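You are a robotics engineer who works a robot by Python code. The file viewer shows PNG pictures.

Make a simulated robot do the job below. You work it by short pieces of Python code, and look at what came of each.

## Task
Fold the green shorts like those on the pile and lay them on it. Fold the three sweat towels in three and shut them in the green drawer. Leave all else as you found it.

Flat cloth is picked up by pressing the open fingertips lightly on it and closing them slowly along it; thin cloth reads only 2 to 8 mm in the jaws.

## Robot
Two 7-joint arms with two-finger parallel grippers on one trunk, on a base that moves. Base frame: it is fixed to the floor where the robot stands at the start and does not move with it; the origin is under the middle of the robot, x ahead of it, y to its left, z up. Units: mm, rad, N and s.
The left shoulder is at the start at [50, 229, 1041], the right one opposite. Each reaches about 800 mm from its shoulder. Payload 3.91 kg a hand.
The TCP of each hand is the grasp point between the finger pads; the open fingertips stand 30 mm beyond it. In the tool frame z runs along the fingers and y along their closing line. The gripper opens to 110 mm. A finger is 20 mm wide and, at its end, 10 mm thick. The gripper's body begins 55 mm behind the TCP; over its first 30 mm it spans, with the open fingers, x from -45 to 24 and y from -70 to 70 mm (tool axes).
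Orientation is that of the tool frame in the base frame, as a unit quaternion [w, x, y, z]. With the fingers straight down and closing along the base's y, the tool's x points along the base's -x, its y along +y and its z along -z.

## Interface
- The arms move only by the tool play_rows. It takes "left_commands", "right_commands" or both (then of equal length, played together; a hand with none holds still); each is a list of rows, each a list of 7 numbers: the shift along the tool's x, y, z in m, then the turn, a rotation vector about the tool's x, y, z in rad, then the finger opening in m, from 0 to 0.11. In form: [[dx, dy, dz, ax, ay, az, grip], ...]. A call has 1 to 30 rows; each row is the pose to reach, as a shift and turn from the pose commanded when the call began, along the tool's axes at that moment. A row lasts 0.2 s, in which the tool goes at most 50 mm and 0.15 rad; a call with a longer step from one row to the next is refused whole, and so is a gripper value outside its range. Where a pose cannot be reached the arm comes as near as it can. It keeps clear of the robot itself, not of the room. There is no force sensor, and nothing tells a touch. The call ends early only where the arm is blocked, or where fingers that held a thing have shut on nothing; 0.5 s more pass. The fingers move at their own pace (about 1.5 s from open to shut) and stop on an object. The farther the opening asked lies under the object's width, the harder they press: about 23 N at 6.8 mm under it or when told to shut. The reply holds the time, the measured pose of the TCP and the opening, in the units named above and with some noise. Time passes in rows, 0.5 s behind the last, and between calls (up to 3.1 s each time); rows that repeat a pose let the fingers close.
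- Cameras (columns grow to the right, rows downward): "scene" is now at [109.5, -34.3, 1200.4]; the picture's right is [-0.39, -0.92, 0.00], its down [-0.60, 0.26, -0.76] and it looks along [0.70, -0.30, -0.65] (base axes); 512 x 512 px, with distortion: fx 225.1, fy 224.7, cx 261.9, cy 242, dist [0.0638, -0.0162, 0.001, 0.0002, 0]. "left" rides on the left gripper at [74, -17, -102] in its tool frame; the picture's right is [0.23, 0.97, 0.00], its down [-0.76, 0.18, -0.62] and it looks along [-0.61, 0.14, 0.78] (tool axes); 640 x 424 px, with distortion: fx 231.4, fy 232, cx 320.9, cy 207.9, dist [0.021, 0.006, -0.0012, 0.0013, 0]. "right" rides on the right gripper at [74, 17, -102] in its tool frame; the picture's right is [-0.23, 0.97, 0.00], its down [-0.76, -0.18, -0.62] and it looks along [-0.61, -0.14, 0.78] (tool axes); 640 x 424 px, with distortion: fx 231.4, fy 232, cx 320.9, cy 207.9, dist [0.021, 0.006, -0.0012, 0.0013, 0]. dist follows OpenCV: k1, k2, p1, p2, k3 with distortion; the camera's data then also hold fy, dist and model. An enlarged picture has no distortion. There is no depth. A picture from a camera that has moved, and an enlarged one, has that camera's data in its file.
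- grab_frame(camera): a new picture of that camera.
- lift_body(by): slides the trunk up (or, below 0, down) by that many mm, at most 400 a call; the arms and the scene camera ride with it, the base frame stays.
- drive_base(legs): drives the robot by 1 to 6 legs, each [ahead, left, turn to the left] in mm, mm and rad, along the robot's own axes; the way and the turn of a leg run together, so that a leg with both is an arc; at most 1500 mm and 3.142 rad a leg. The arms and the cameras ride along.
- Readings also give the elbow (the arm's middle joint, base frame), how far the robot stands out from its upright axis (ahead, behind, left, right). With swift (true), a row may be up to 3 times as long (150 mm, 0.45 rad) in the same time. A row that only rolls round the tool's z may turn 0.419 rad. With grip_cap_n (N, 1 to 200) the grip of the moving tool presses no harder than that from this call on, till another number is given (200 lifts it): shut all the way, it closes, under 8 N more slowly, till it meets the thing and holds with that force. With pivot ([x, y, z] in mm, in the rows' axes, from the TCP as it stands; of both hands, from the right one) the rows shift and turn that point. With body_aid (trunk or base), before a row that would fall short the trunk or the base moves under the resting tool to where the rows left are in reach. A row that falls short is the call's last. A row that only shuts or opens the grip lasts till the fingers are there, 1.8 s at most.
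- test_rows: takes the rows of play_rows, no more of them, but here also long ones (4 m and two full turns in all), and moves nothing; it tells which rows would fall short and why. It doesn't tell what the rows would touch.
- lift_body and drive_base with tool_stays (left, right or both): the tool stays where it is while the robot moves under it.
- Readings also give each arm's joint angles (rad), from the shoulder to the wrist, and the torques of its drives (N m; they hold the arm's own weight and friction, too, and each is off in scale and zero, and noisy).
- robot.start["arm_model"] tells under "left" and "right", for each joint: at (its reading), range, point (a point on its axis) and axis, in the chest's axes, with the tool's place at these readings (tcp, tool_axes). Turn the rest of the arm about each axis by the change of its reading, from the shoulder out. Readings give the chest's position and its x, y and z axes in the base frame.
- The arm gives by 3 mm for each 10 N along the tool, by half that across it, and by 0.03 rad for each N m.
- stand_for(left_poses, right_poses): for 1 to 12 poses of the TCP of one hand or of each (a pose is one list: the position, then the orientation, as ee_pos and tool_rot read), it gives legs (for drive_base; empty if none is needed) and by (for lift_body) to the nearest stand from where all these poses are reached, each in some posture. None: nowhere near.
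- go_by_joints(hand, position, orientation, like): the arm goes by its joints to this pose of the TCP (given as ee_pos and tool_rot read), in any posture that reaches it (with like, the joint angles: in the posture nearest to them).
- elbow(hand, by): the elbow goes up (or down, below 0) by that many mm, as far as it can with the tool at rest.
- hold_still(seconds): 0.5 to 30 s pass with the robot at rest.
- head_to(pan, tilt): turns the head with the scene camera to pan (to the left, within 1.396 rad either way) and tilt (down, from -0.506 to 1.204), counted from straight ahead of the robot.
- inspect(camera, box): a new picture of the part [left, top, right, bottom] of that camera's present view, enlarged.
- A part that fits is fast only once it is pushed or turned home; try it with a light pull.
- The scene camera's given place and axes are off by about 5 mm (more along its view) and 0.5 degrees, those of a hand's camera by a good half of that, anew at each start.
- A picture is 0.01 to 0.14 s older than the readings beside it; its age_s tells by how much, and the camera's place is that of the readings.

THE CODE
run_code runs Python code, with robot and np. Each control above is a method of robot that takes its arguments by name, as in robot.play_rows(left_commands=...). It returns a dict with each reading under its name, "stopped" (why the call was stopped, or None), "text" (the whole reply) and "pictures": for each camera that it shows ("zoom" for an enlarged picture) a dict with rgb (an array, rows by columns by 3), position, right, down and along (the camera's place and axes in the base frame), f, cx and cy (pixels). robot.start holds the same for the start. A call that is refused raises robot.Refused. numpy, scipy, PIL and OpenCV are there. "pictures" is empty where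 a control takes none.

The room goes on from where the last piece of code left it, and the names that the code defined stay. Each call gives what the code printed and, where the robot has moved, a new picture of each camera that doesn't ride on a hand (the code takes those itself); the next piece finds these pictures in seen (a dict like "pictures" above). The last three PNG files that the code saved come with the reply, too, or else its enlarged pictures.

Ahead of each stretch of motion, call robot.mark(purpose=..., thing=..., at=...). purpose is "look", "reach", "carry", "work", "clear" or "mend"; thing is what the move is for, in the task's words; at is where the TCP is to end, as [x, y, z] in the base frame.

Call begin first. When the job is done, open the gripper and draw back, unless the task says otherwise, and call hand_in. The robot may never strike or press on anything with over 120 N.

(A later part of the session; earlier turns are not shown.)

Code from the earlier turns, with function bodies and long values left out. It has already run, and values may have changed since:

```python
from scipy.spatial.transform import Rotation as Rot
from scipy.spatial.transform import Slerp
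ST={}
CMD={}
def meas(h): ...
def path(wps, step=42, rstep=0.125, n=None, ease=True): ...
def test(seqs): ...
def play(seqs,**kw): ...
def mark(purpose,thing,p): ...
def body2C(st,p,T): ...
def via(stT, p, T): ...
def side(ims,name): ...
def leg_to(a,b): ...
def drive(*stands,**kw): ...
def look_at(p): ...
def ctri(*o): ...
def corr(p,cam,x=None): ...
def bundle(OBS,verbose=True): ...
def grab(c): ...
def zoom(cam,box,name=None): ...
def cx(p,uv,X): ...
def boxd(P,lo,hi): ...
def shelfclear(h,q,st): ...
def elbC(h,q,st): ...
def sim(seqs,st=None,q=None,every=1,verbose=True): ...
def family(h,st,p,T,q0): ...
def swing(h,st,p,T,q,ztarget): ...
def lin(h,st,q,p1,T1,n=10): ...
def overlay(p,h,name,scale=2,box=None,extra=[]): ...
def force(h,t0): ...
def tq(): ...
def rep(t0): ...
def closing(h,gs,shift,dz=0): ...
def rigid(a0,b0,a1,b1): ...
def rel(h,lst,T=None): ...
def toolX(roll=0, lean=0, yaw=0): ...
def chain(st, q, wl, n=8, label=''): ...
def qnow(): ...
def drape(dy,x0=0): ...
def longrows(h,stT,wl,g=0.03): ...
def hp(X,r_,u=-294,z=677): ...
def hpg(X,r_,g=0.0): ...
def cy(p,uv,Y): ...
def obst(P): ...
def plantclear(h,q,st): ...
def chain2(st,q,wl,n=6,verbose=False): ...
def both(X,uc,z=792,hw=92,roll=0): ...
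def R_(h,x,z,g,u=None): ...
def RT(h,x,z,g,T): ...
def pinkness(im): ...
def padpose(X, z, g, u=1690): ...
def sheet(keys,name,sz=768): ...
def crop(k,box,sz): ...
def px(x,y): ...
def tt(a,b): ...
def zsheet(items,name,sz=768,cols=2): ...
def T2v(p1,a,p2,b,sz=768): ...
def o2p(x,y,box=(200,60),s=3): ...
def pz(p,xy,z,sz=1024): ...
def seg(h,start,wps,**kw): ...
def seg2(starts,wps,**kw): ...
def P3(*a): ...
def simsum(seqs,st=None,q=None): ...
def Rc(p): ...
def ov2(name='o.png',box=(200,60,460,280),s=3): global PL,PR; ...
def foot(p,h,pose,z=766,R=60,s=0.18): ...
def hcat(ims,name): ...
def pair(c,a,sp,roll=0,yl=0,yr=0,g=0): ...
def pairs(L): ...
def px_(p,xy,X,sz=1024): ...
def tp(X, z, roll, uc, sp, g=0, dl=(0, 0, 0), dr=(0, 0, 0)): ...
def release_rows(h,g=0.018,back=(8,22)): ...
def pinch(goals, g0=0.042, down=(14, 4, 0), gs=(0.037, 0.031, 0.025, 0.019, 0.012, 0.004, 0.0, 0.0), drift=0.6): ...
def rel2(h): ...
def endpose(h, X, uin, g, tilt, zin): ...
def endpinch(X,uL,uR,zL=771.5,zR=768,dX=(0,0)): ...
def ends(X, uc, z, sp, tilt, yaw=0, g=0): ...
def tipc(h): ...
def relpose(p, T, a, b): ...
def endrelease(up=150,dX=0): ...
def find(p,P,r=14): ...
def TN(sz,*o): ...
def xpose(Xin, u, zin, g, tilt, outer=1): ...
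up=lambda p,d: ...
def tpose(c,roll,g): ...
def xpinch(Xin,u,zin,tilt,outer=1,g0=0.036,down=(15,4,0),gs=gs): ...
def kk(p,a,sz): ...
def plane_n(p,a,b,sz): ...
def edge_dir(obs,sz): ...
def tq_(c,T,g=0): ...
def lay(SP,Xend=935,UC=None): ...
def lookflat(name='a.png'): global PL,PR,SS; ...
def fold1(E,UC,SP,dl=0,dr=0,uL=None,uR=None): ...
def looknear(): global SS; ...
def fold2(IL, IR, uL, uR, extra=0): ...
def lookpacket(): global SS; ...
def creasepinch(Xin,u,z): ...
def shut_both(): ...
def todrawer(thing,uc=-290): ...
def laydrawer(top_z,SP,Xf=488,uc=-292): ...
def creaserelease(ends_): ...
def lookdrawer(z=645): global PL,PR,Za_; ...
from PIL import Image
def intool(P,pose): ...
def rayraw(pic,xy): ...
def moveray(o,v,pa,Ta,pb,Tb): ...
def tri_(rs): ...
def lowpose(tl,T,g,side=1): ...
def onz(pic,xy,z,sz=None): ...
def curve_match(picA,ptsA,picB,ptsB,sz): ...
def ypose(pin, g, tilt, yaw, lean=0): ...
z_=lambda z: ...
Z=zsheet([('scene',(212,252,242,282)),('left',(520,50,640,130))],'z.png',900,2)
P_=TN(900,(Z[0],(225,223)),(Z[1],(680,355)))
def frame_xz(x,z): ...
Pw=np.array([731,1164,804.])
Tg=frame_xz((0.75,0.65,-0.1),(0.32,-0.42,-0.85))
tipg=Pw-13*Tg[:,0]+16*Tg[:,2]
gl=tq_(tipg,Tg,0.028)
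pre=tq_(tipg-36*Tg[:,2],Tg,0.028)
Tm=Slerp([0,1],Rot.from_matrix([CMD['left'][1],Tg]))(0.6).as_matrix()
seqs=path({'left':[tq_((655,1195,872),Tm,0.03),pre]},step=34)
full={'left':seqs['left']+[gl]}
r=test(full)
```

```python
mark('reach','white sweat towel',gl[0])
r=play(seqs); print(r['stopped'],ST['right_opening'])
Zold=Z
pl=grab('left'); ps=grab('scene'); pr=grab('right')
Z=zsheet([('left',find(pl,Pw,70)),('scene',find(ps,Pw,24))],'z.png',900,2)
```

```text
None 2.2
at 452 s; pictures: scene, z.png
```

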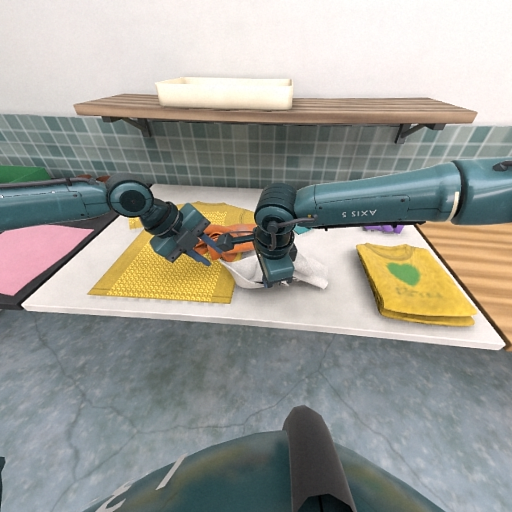

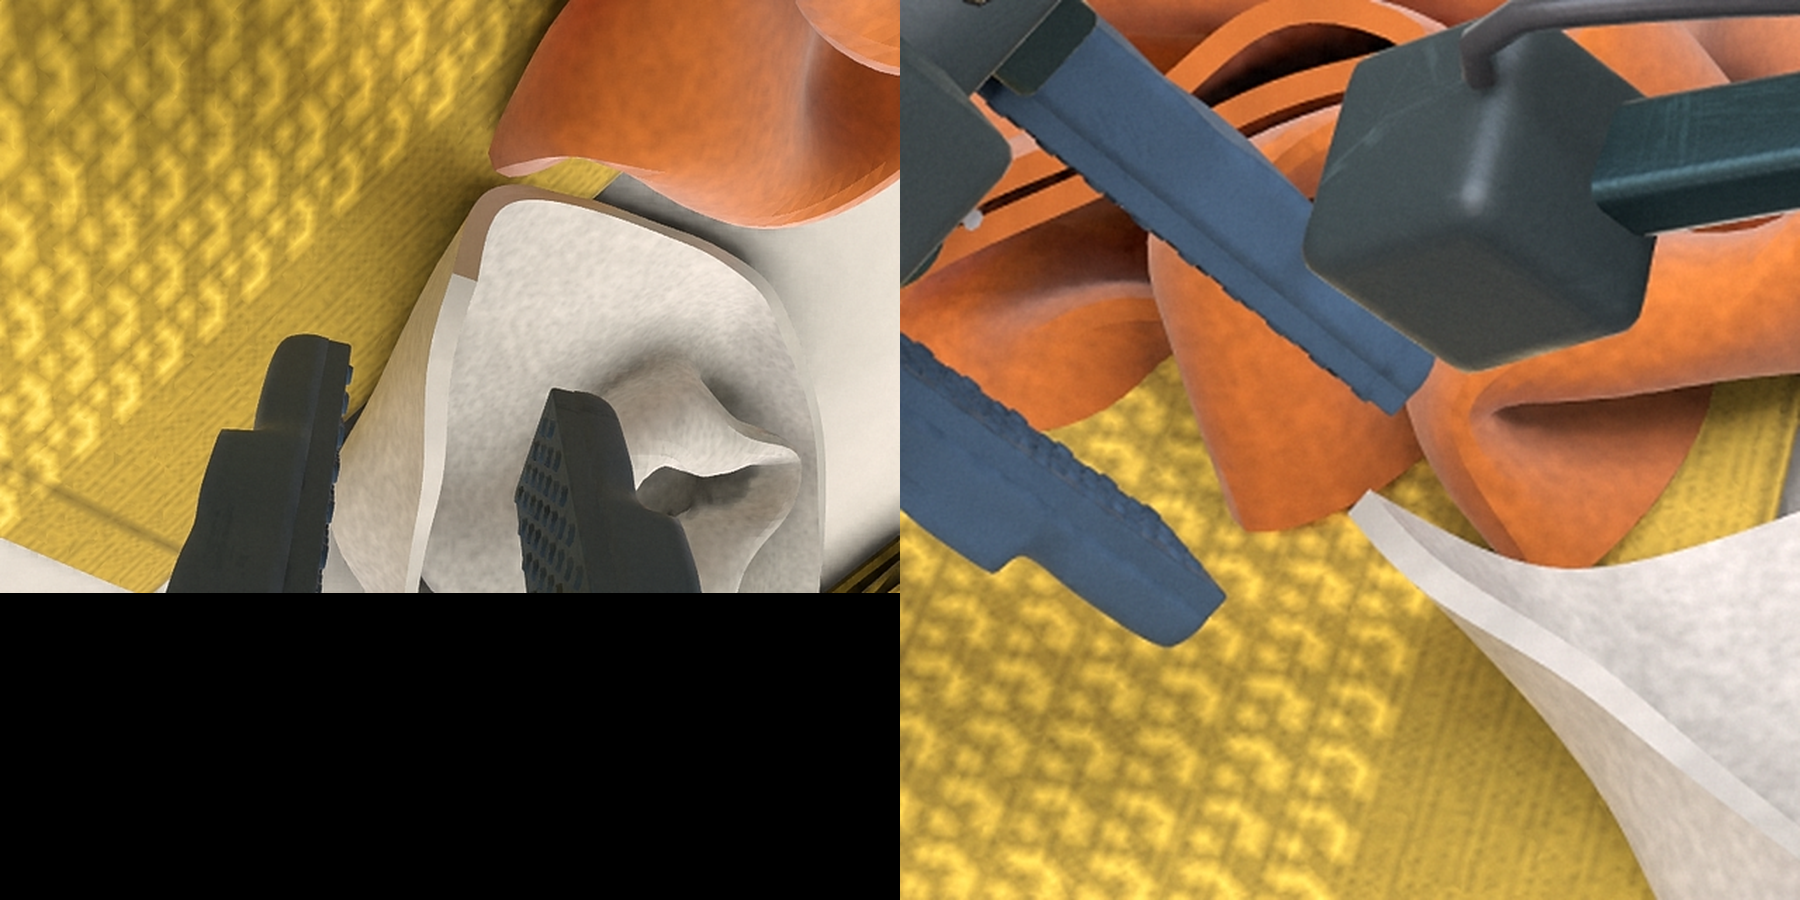

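```python
cur=meas('left')
Pa=TN(900,(Z[0],(464,277)),(Z[1],(459,501))); Pb=TN(900,(Z[0],(464,277)),(Zold[1],(680,355)))
Pt=TN(900,(Z[0],(515,500)),(Z[1],(497,414)))
print(Pa,intool(Pa[0],cur)); print(Pb,intool(Pb[0],cur)); print('tip(-10,14,30)',Pt,intool(Pt[0],cur))
Pt=TN(900,(Z[0],(333,455)),(Z[1],(327,597))); print('tip(-10,-14,30)',Pt,intool(Pt[0],cur))
```

```text
(array([ 732.54, 1163.58,  799.67]), [2.6, 2.6]) [13.84 -0.39 55.44]
(array([ 734.14, 1164.02,  803.17]), [0.4, 0.4]) [14.97  2.14 52.74]
tip(-10,14,30) (array([ 715.7 , 1150.88,  831.06]), [2.2, 2.2]) [-10.29  13.71  29.96]
tip(-10,-14,30) (array([ 698.59, 1169.64,  814.25]), [2.8, 2.8]) [ -9.14 -16.71  30.78]
at 452 s; pictures: none, as the robot has not moved
```

```python
p,T=CMD['left']
f=lambda x,z,g:(p+T@np.array([x,0.3,z]),T,g)
s=[f(1,12,0.028),f(2,27,0.026),f(2,38,0.022),f(2,42,0.015),f(2,43,0.007),f(2,43.5,0.0),f(2,43.5,0.0)]
r=play({'left':s}); print(r['stopped'],ST['left_opening'],ST['right_opening'])
pl=grab('left'); ps=grab('scene'); pr=grab('right')
Z=zsheet([('left',find(pl,Pw,70)),('scene',(200,215,350,335))],'z.png',900,2)
print(tipc('left'),tipc('right'))
```

```text
None 3.0 2.2
[ 729.51 1145.97  785.39] [ 667.8  1032.33  791.7 ]
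at 454 s; pictures: scene, z.png
```

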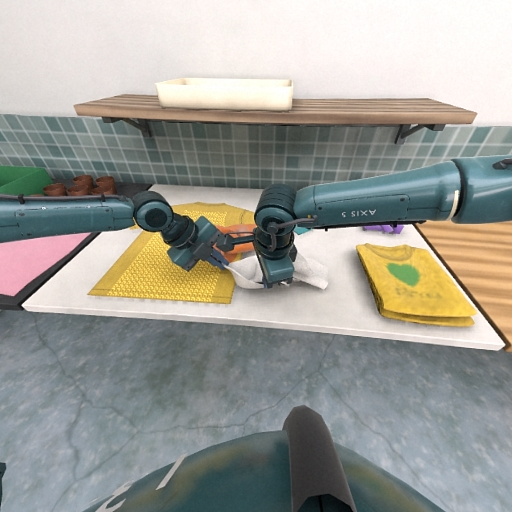

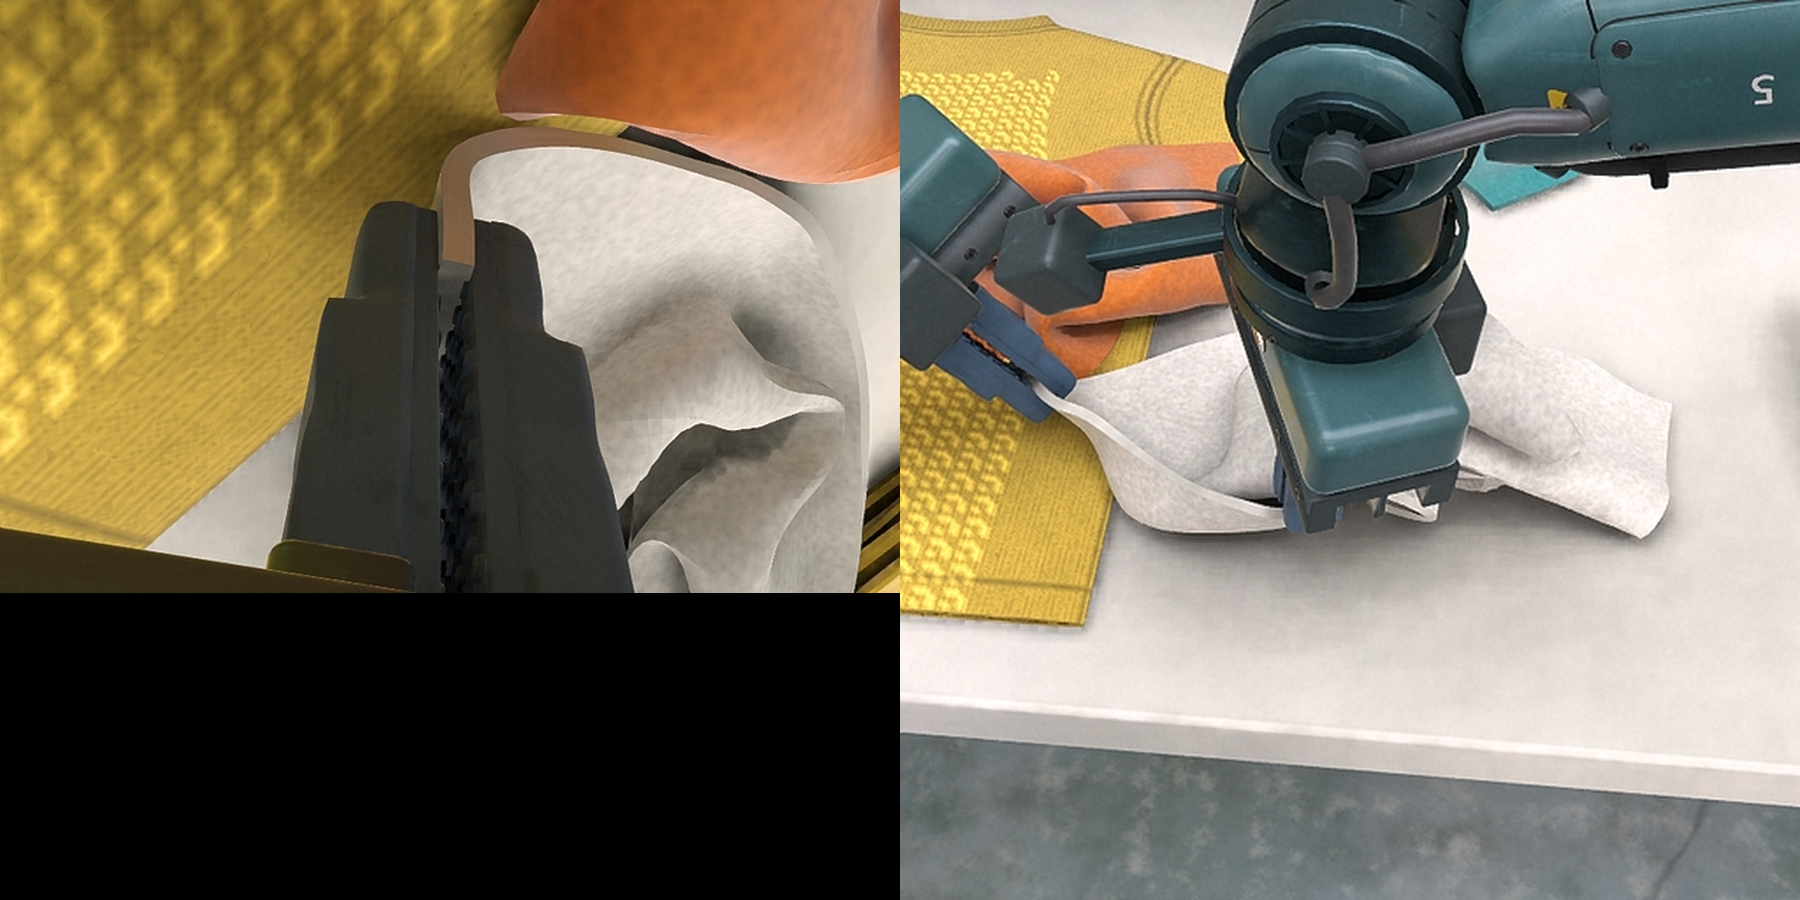

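```python
pR,TR=CMD['right']; pLc,TLc=CMD['left']
pre_={'right':[(pR+z_(3),TR,0.012),(pR+z_(14)+[-2,-3,0],TR,0.02)],'left':[(pLc+z_(2),TLc,0.0),(pLc+z_(8)+[-3,0,0],TLc,0.0)]}
wl=[tq_((700,1140,850),Slerp([0,1],Rot.from_matrix([TLc,toolX(0,-0.2,0)]))(0.3).as_matrix(),0),tq_((640,1115,960),Slerp([0,1],Rot.from_matrix([TLc,toolX(0,-0.2,0)]))(0.7).as_matrix(),0),tq_((540,1090,1055),toolX(0,-0.2,0),0)]
wr=[tq_((640,960,860),toolX(0.1,0.25,0.3),0.028),tq_((590,880,900),toolX(0.05,0.6,0.15),0.03),tq_((540,850,905),toolX(0,0.9,0),0.03)]
s2=seg2({h:s[-1] for h,s in pre_.items()},{'left':wl,'right':wr})
seqs={h:pre_[h]+s2[h] for h in pre_}
print(len(seqs['left']),simsum(seqs)); r=test(seqs); print(r['text'][:300])
```

```text
{'err': 0, 'arms': 44, 'shL': 238, 'shR': 267, 'bL': 111, 'bR': 182} qL [2.36, 0.71, -1.65, 1.94, 2.35, -1.57, -0.26] qR [1.65, 1.39, -1.59, 2.25, -0.84, 0.98, -0.94] elb [ 448.8  1411.63 1200.81] [ 324.56  468.45 1030.66]
13 {'left': array([ 2.36,  0.71, -1.65,  1.94,  2.35, -1.57, -0.26]), 'right': array([ 1.65,  1.39, -1.59,  2.25, -0.84,  0.98, -0.94])}
every row is in reach
every row is in reach
at 454 s; pictures: scene
```

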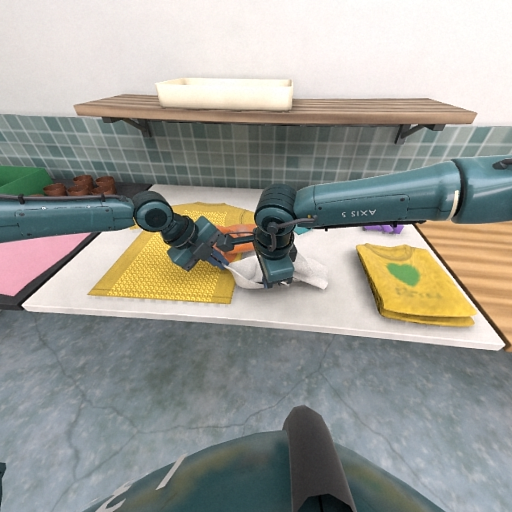

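```python
s2=seg2({h:s[-1] for h,s in pre_.items()},{'left':wl,'right':wr},step=32)
seqs={h:pre_[h]+s2[h] for h in pre_}
mark('work','white sweat towel',wl[-1][0])
r=play(seqs); print(r['stopped'],ST['left_opening'],ST['right_opening'])
pl=grab('left'); ps=grab('scene'); pr=grab('right')
hcat([Image.fromarray(pl['rgb']).resize((960,636),Image.LANCZOS),Image.fromarray(pr['rgb']).resize((960,636),Image.LANCZOS)],'a.png')
Z=zsheet([('scene',(160,130,380,350))],'z.png',1000,1)
```

```text
None 2.9 29.9
at 459 s; pictures: scene, a.png, z.png
```

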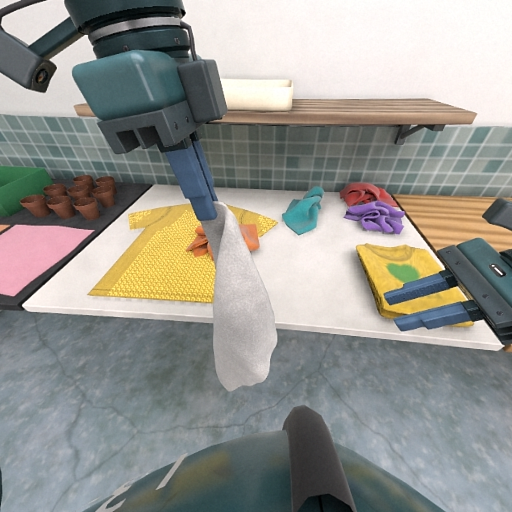

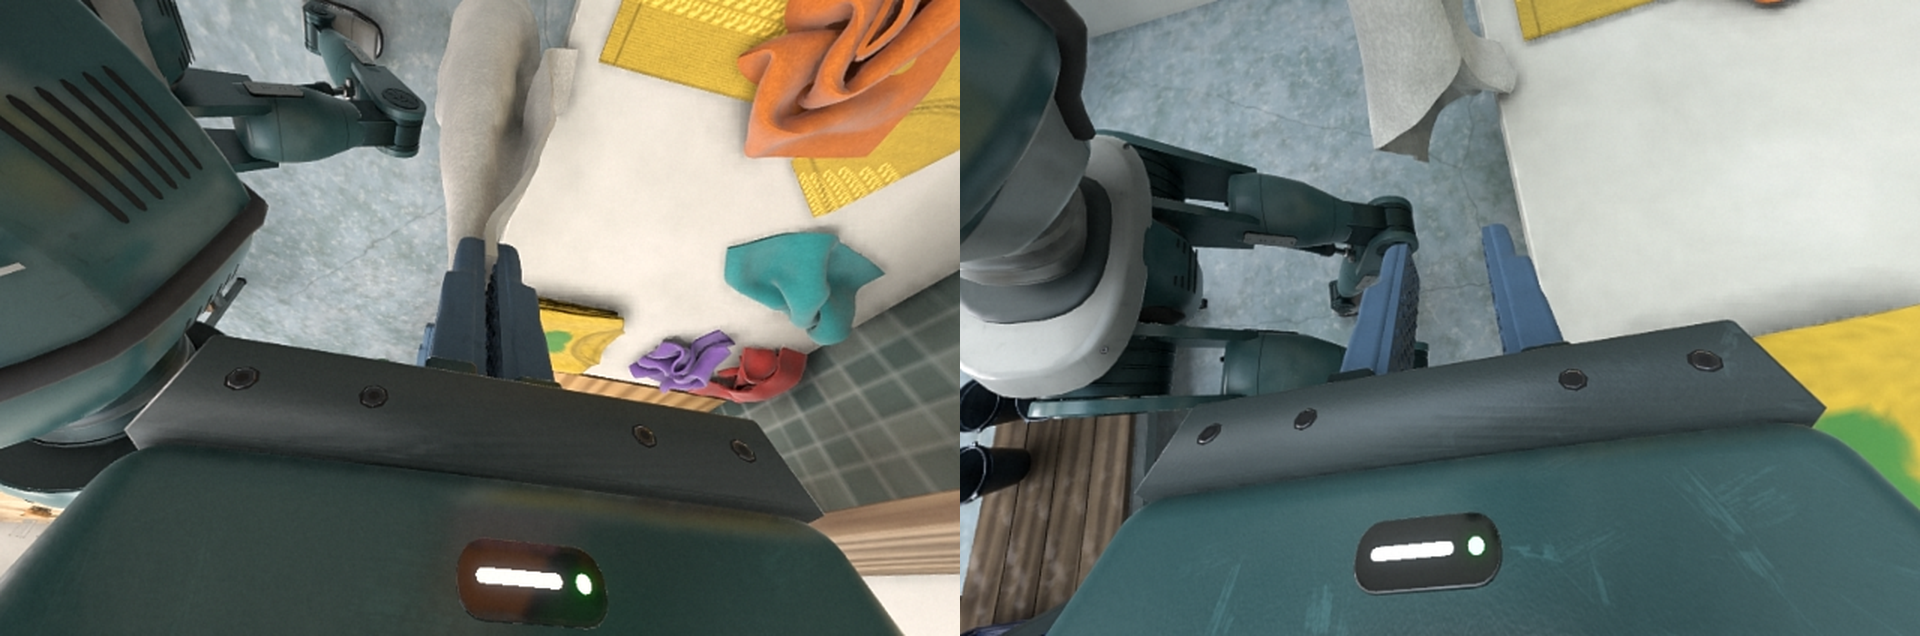

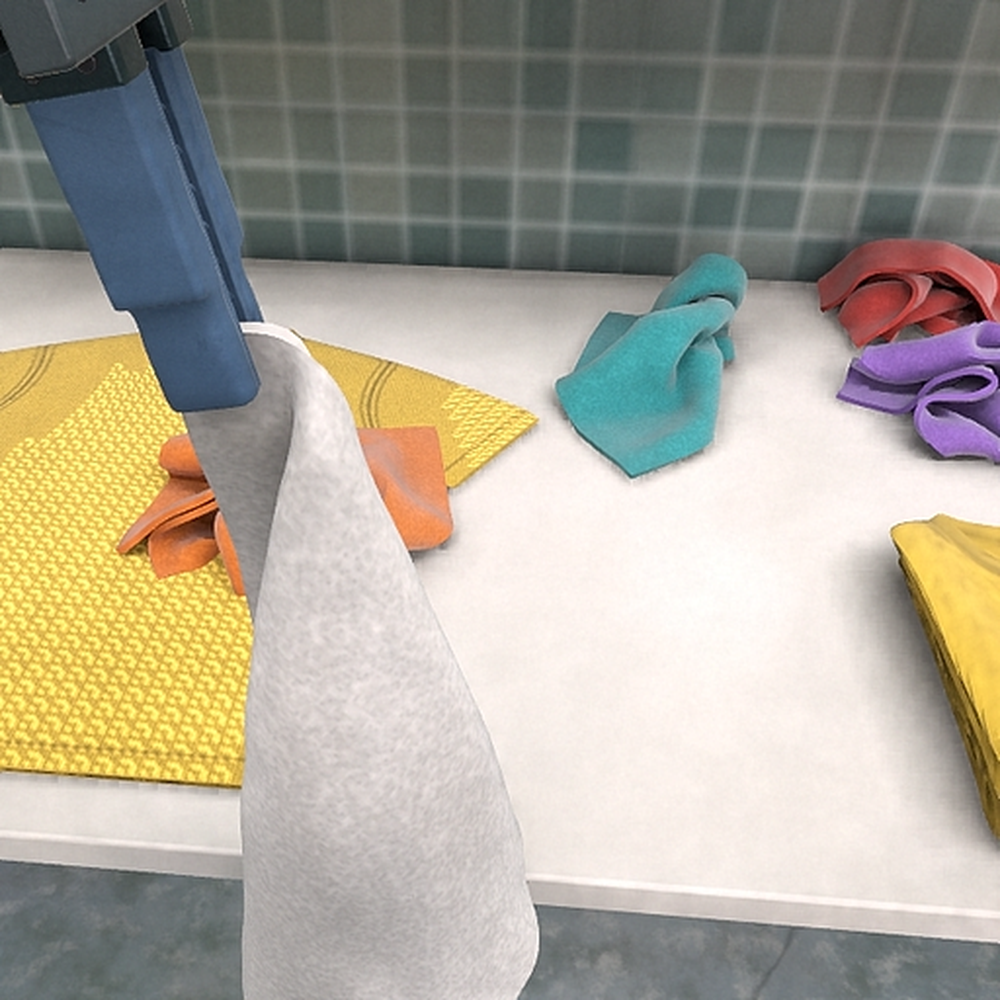

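```python
pl=grab('left'); ps=grab('scene'); pr=grab('right')
Z=zsheet([('right',(230,0,410,120)),('scene',(195,290,305,400)),('left',(260,0,440,170))],'z.png',900,2)
```

```text
at 463 s; pictures: z.png
```

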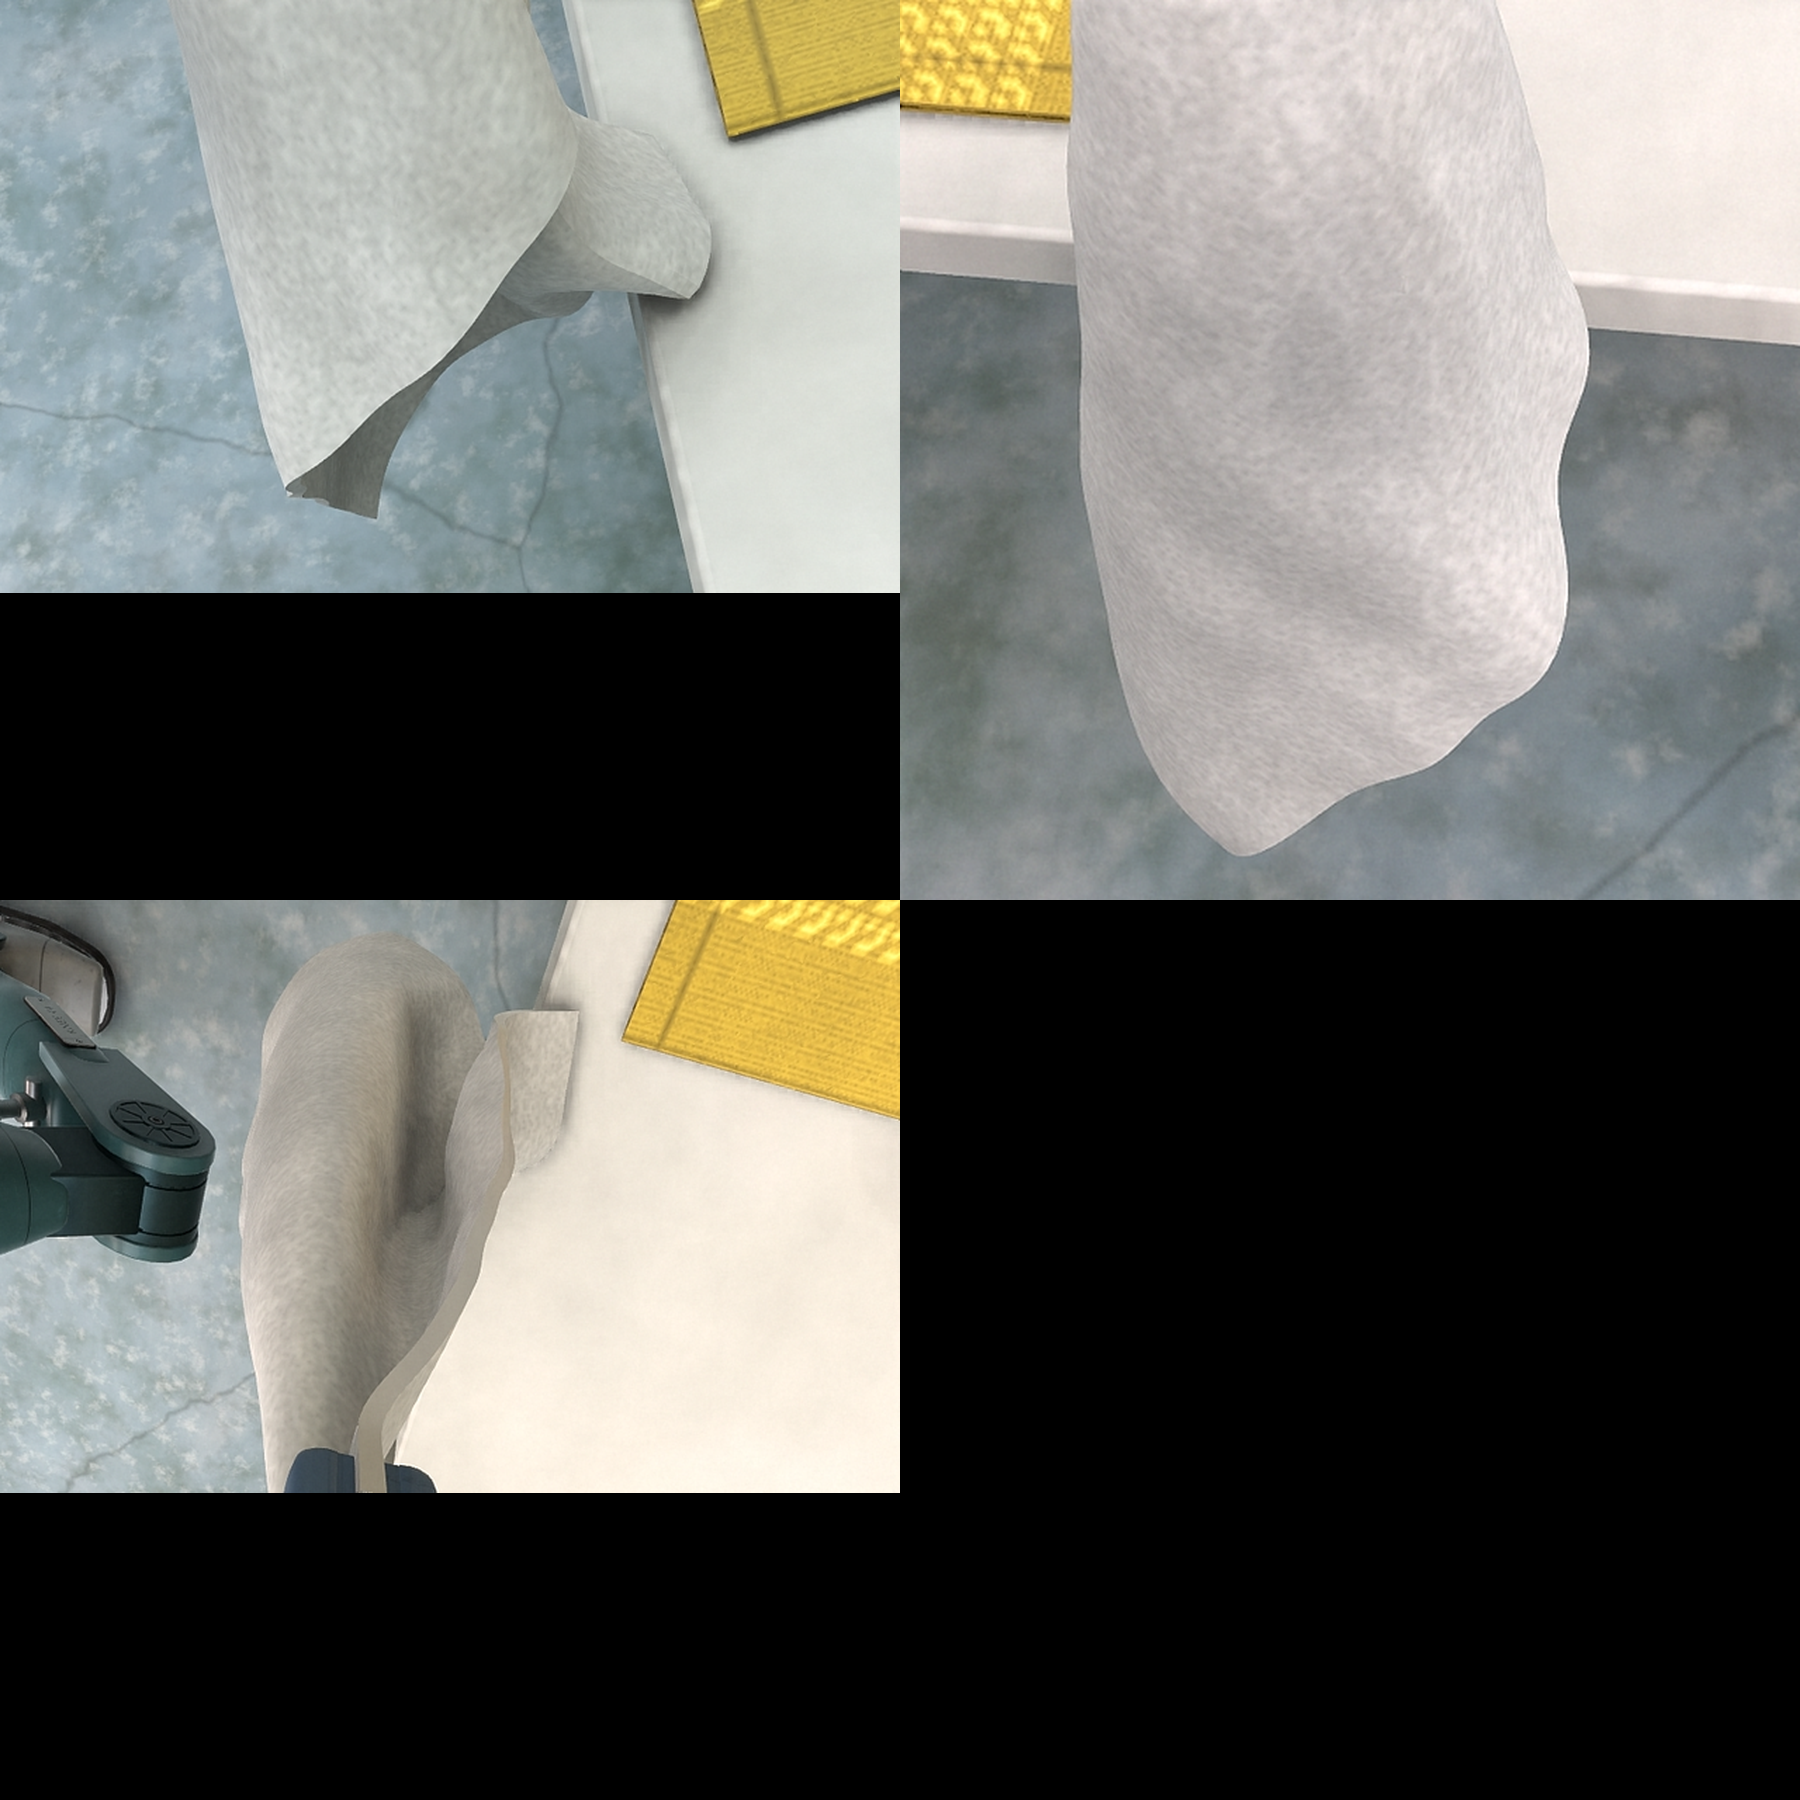

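```python
wl=[tq_((525,1088,1075),toolX(0,-0.2,np.radians(-25)),0),tq_((520,1085,1075),toolX(0,-0.2,np.radians(-85)),0)]
wr=[tq_((536,855,912),toolX(0,0.95,0),0.03),tq_((525,875,925),toolX(0,1.06,0),0.03)]
seqs=path({'left':wl,'right':wr},rstep=0.135)
print(len(seqs['left']),simsum(seqs)); r=test(seqs); print(r['text'][:300])
if 'every row' in r['text']:
    mark('work','white sweat towel',wl[-1][0])
    r=play(seqs); print(r['stopped'],ST['left_opening'],ST['right_opening'])
    pl=grab('left'); ps=grab('scene'); pr=grab('right')
    Z=zsheet([('right',(170,0,470,200)),('scene',(170,200,370,400)),('left',(200,0,460,200))],'z.png',900,2)
```

```text
{'err': 0, 'arms': 202, 'shL': 344, 'shR': 358, 'bL': 110, 'bR': 159} qL [2.12, 0.52, -1.35, 1.76, 2.38, -1.94, -1.55] qR [1.58, 1.41, -1.55, 2.31, -0.71, 0.85, -1.03] elb [ 508.17 1360.44 1174.11] [ 316.54  466.6  1026.43]
13 {'left': array([ 2.12,  0.52, -1.35,  1.76,  2.38, -1.94, -1.55]), 'right': array([ 1.58,  1.41, -1.55,  2.31, -0.71,  0.85, -1.03])}
every row is in reach
every row is in reach
None 2.9 29.9
at 466 s; pictures: scene, z.png
```

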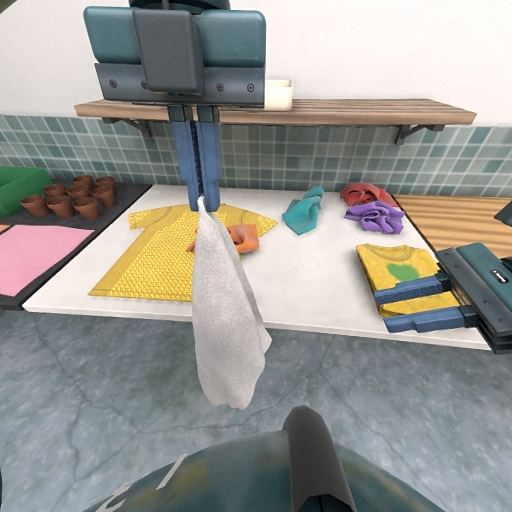

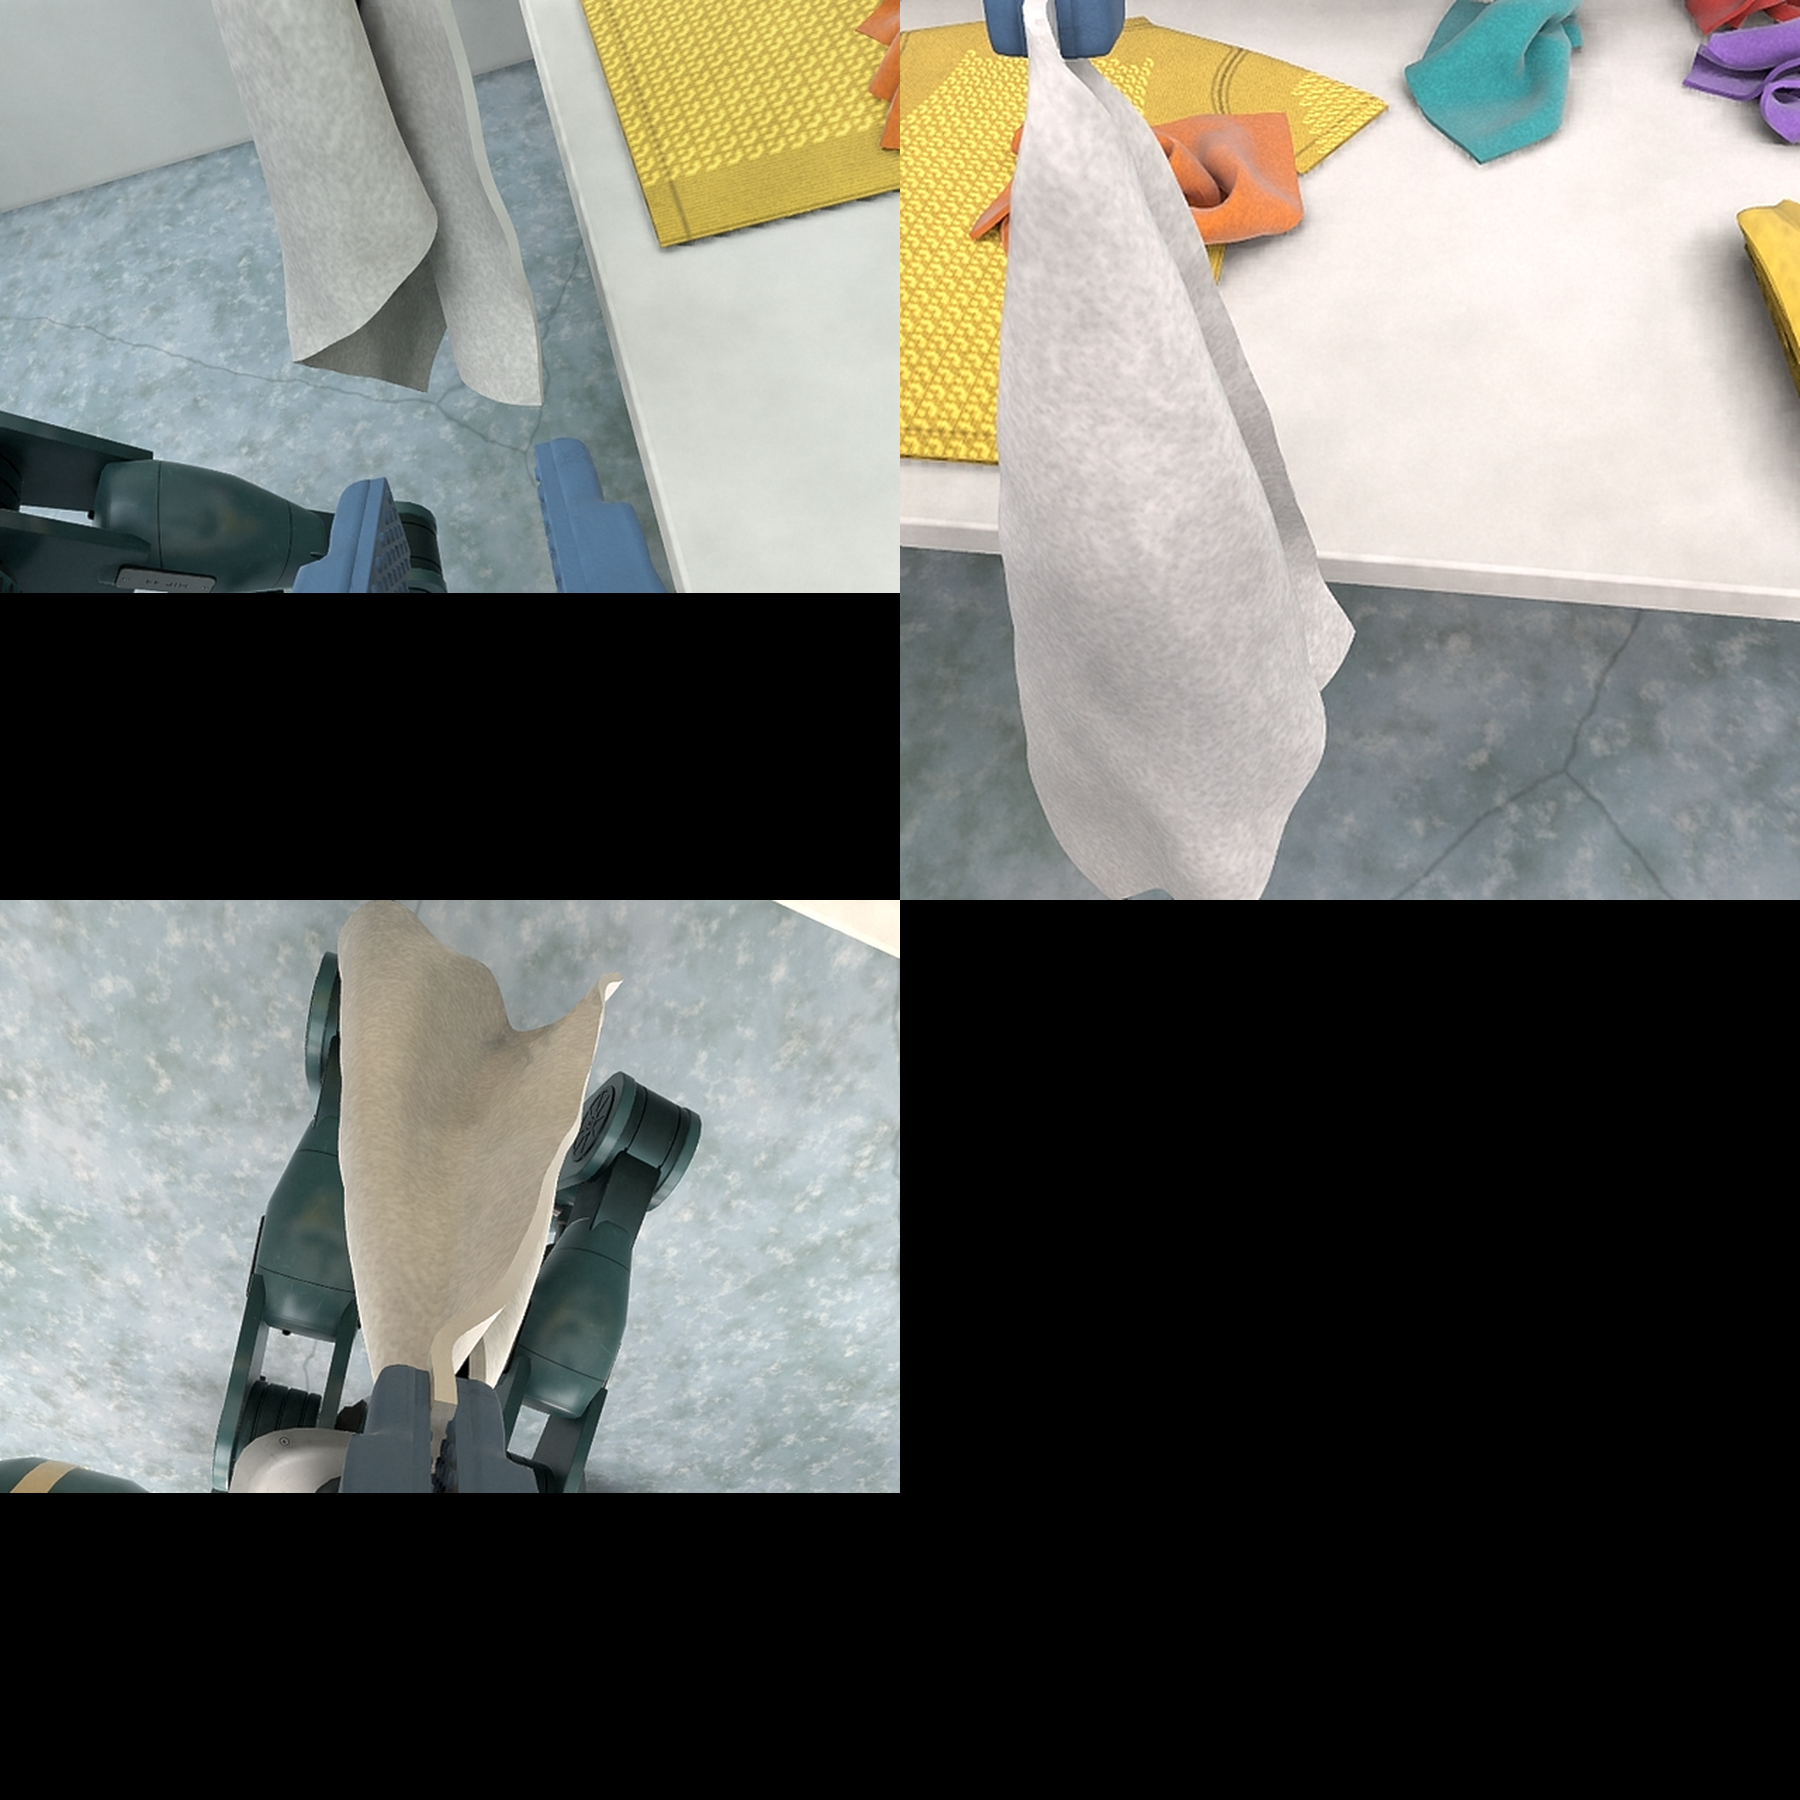

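```python
pl=grab('left'); ps=grab('scene'); pr=grab('right')
Z=zsheet([('right',(230,0,380,140)),('scene',(180,280,310,420)),('left',(280,0,400,170)),('scene',(180,185,270,275))],'z.png',900,2)
```

```text
at 470 s; pictures: z.png
```

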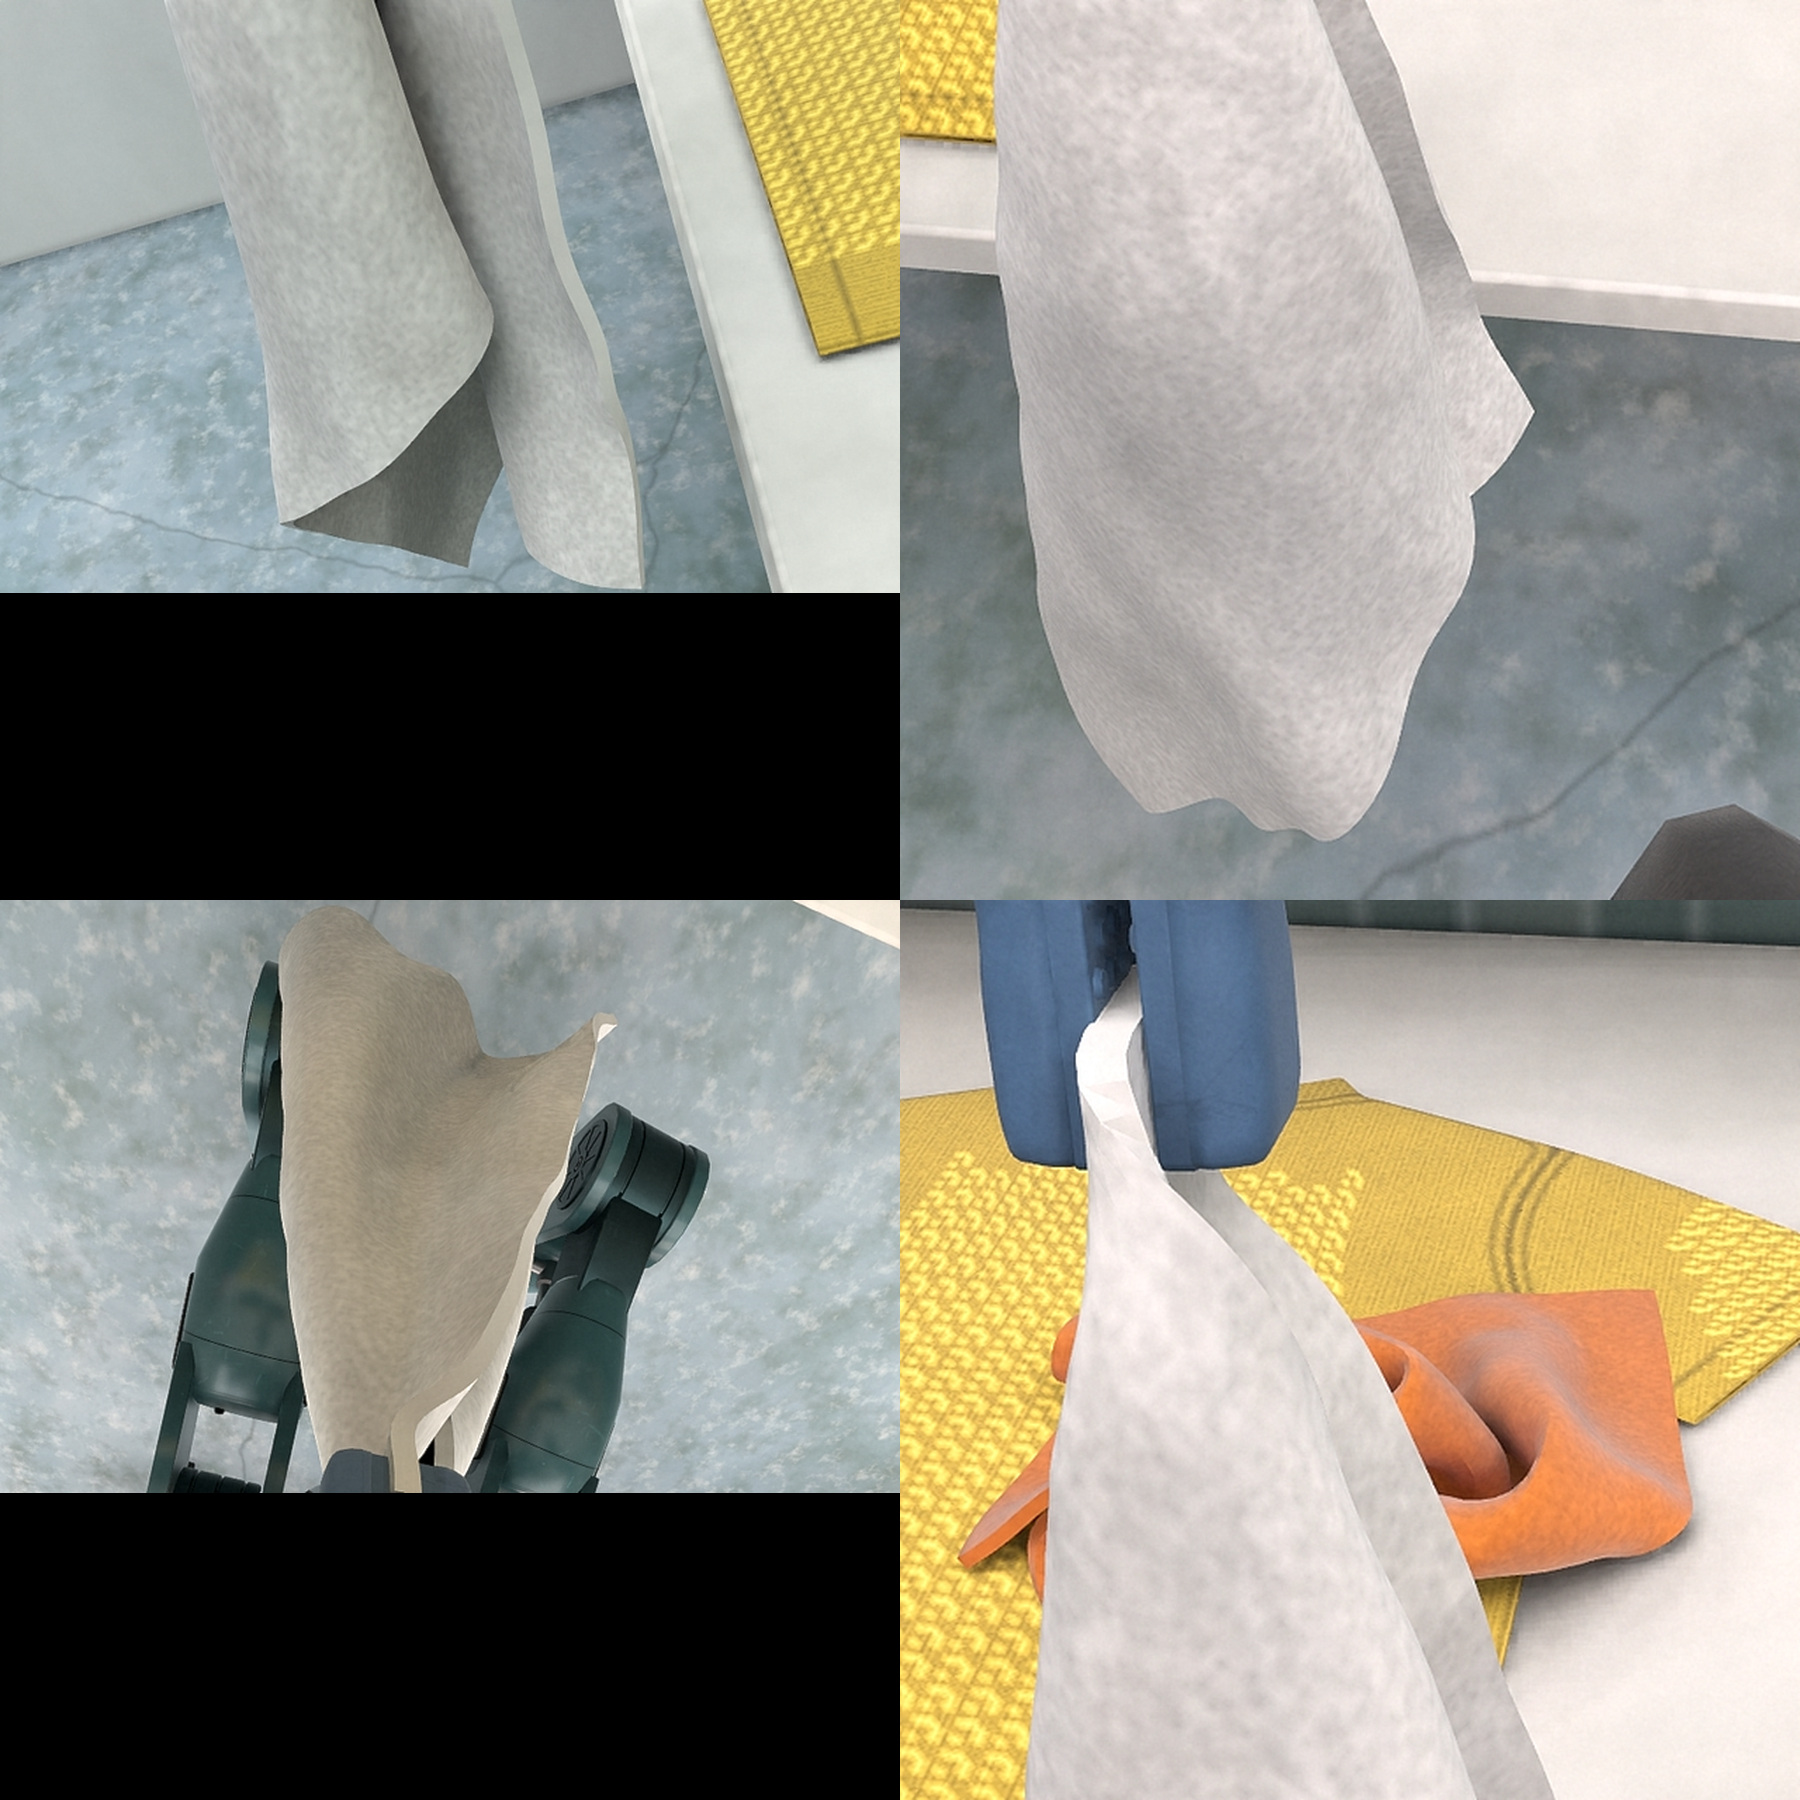

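```python
Pg=tipc('left')+CMD['left'][1]@np.array([12,0,-14.]); print(Pg)
for r_ in curve_match(Z[0],[(492,335),(470,380),(420,430),(370,480),(300,518)],Z[1],[(568,490),(574,535),(558,598),(520,660),(497,745),(465,808),(428,840)],900): print('hem',r_,np.linalg.norm(r_[0]-Pg))
S_=TN(900,(Z[0],(641,587)),(Z[1],(634,411)),(Z[2],(616,125))); print(S_,np.linalg.norm(S_[0]-Pg))
for r_ in curve_match(Z[0],[(515,5),(535,130),(560,255),(605,380),(635,480)],Z[1],[(470,0),(505,85),(530,180),(572,275),(588,335),(634,411)],900): print('long',r_,np.linalg.norm(r_[0]-Pg))
```

```text
[ 534.49 1086.27 1086.34]
hem (array([ 505.64, 1037.16,  848.07]), [18.7, 18.7]) 244.97485903303442
hem (array([ 502.07, 1035.41,  841.34]), [12.3, 12.3]) 252.3133187391093
hem (array([ 492.89, 1031.23,  839.93]), [2.5, 2.5]) 255.8834725598891
hem (array([ 475.68, 1029.48,  830.22]), [0.0, 0.0]) 268.84618668040616
hem (array([ 444.54, 1042.99,  808.73]), [0.0, 0.0]) 295.0070321658946
(array([ 548.02, 1012.32,  774.15]), [2.7, 4.8, 4.3]) 321.11136568127176
long (array([ 543.32, 1051.85,  926.04]), [0.1, 0.1]) 164.18520249686085
long (array([ 542.85, 1047.28,  903.06]), [0.1, 0.1]) 187.56625235666755
long (array([ 543.38, 1042.46,  874.61]), [0.1, 0.1]) 216.39248450156123
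long (array([ 549.91, 1036.37,  838.63]), [0.1, 0.1]) 253.14952075314326
long (array([ 554.34, 1031.51,  802.63]), [0.0, 0.0]) 289.6283700959335
at 470 s; pictures: none, as the robot has not moved
```

```python
pl=grab('left'); ps=grab('scene'); pr=grab('right')
Z=zsheet([('right',(300,70,380,150)),('scene',(235,305,285,365)),('left',(320,5,400,60))],'z.png',900,2)
```

```text
at 470 s; pictures: z.png
```

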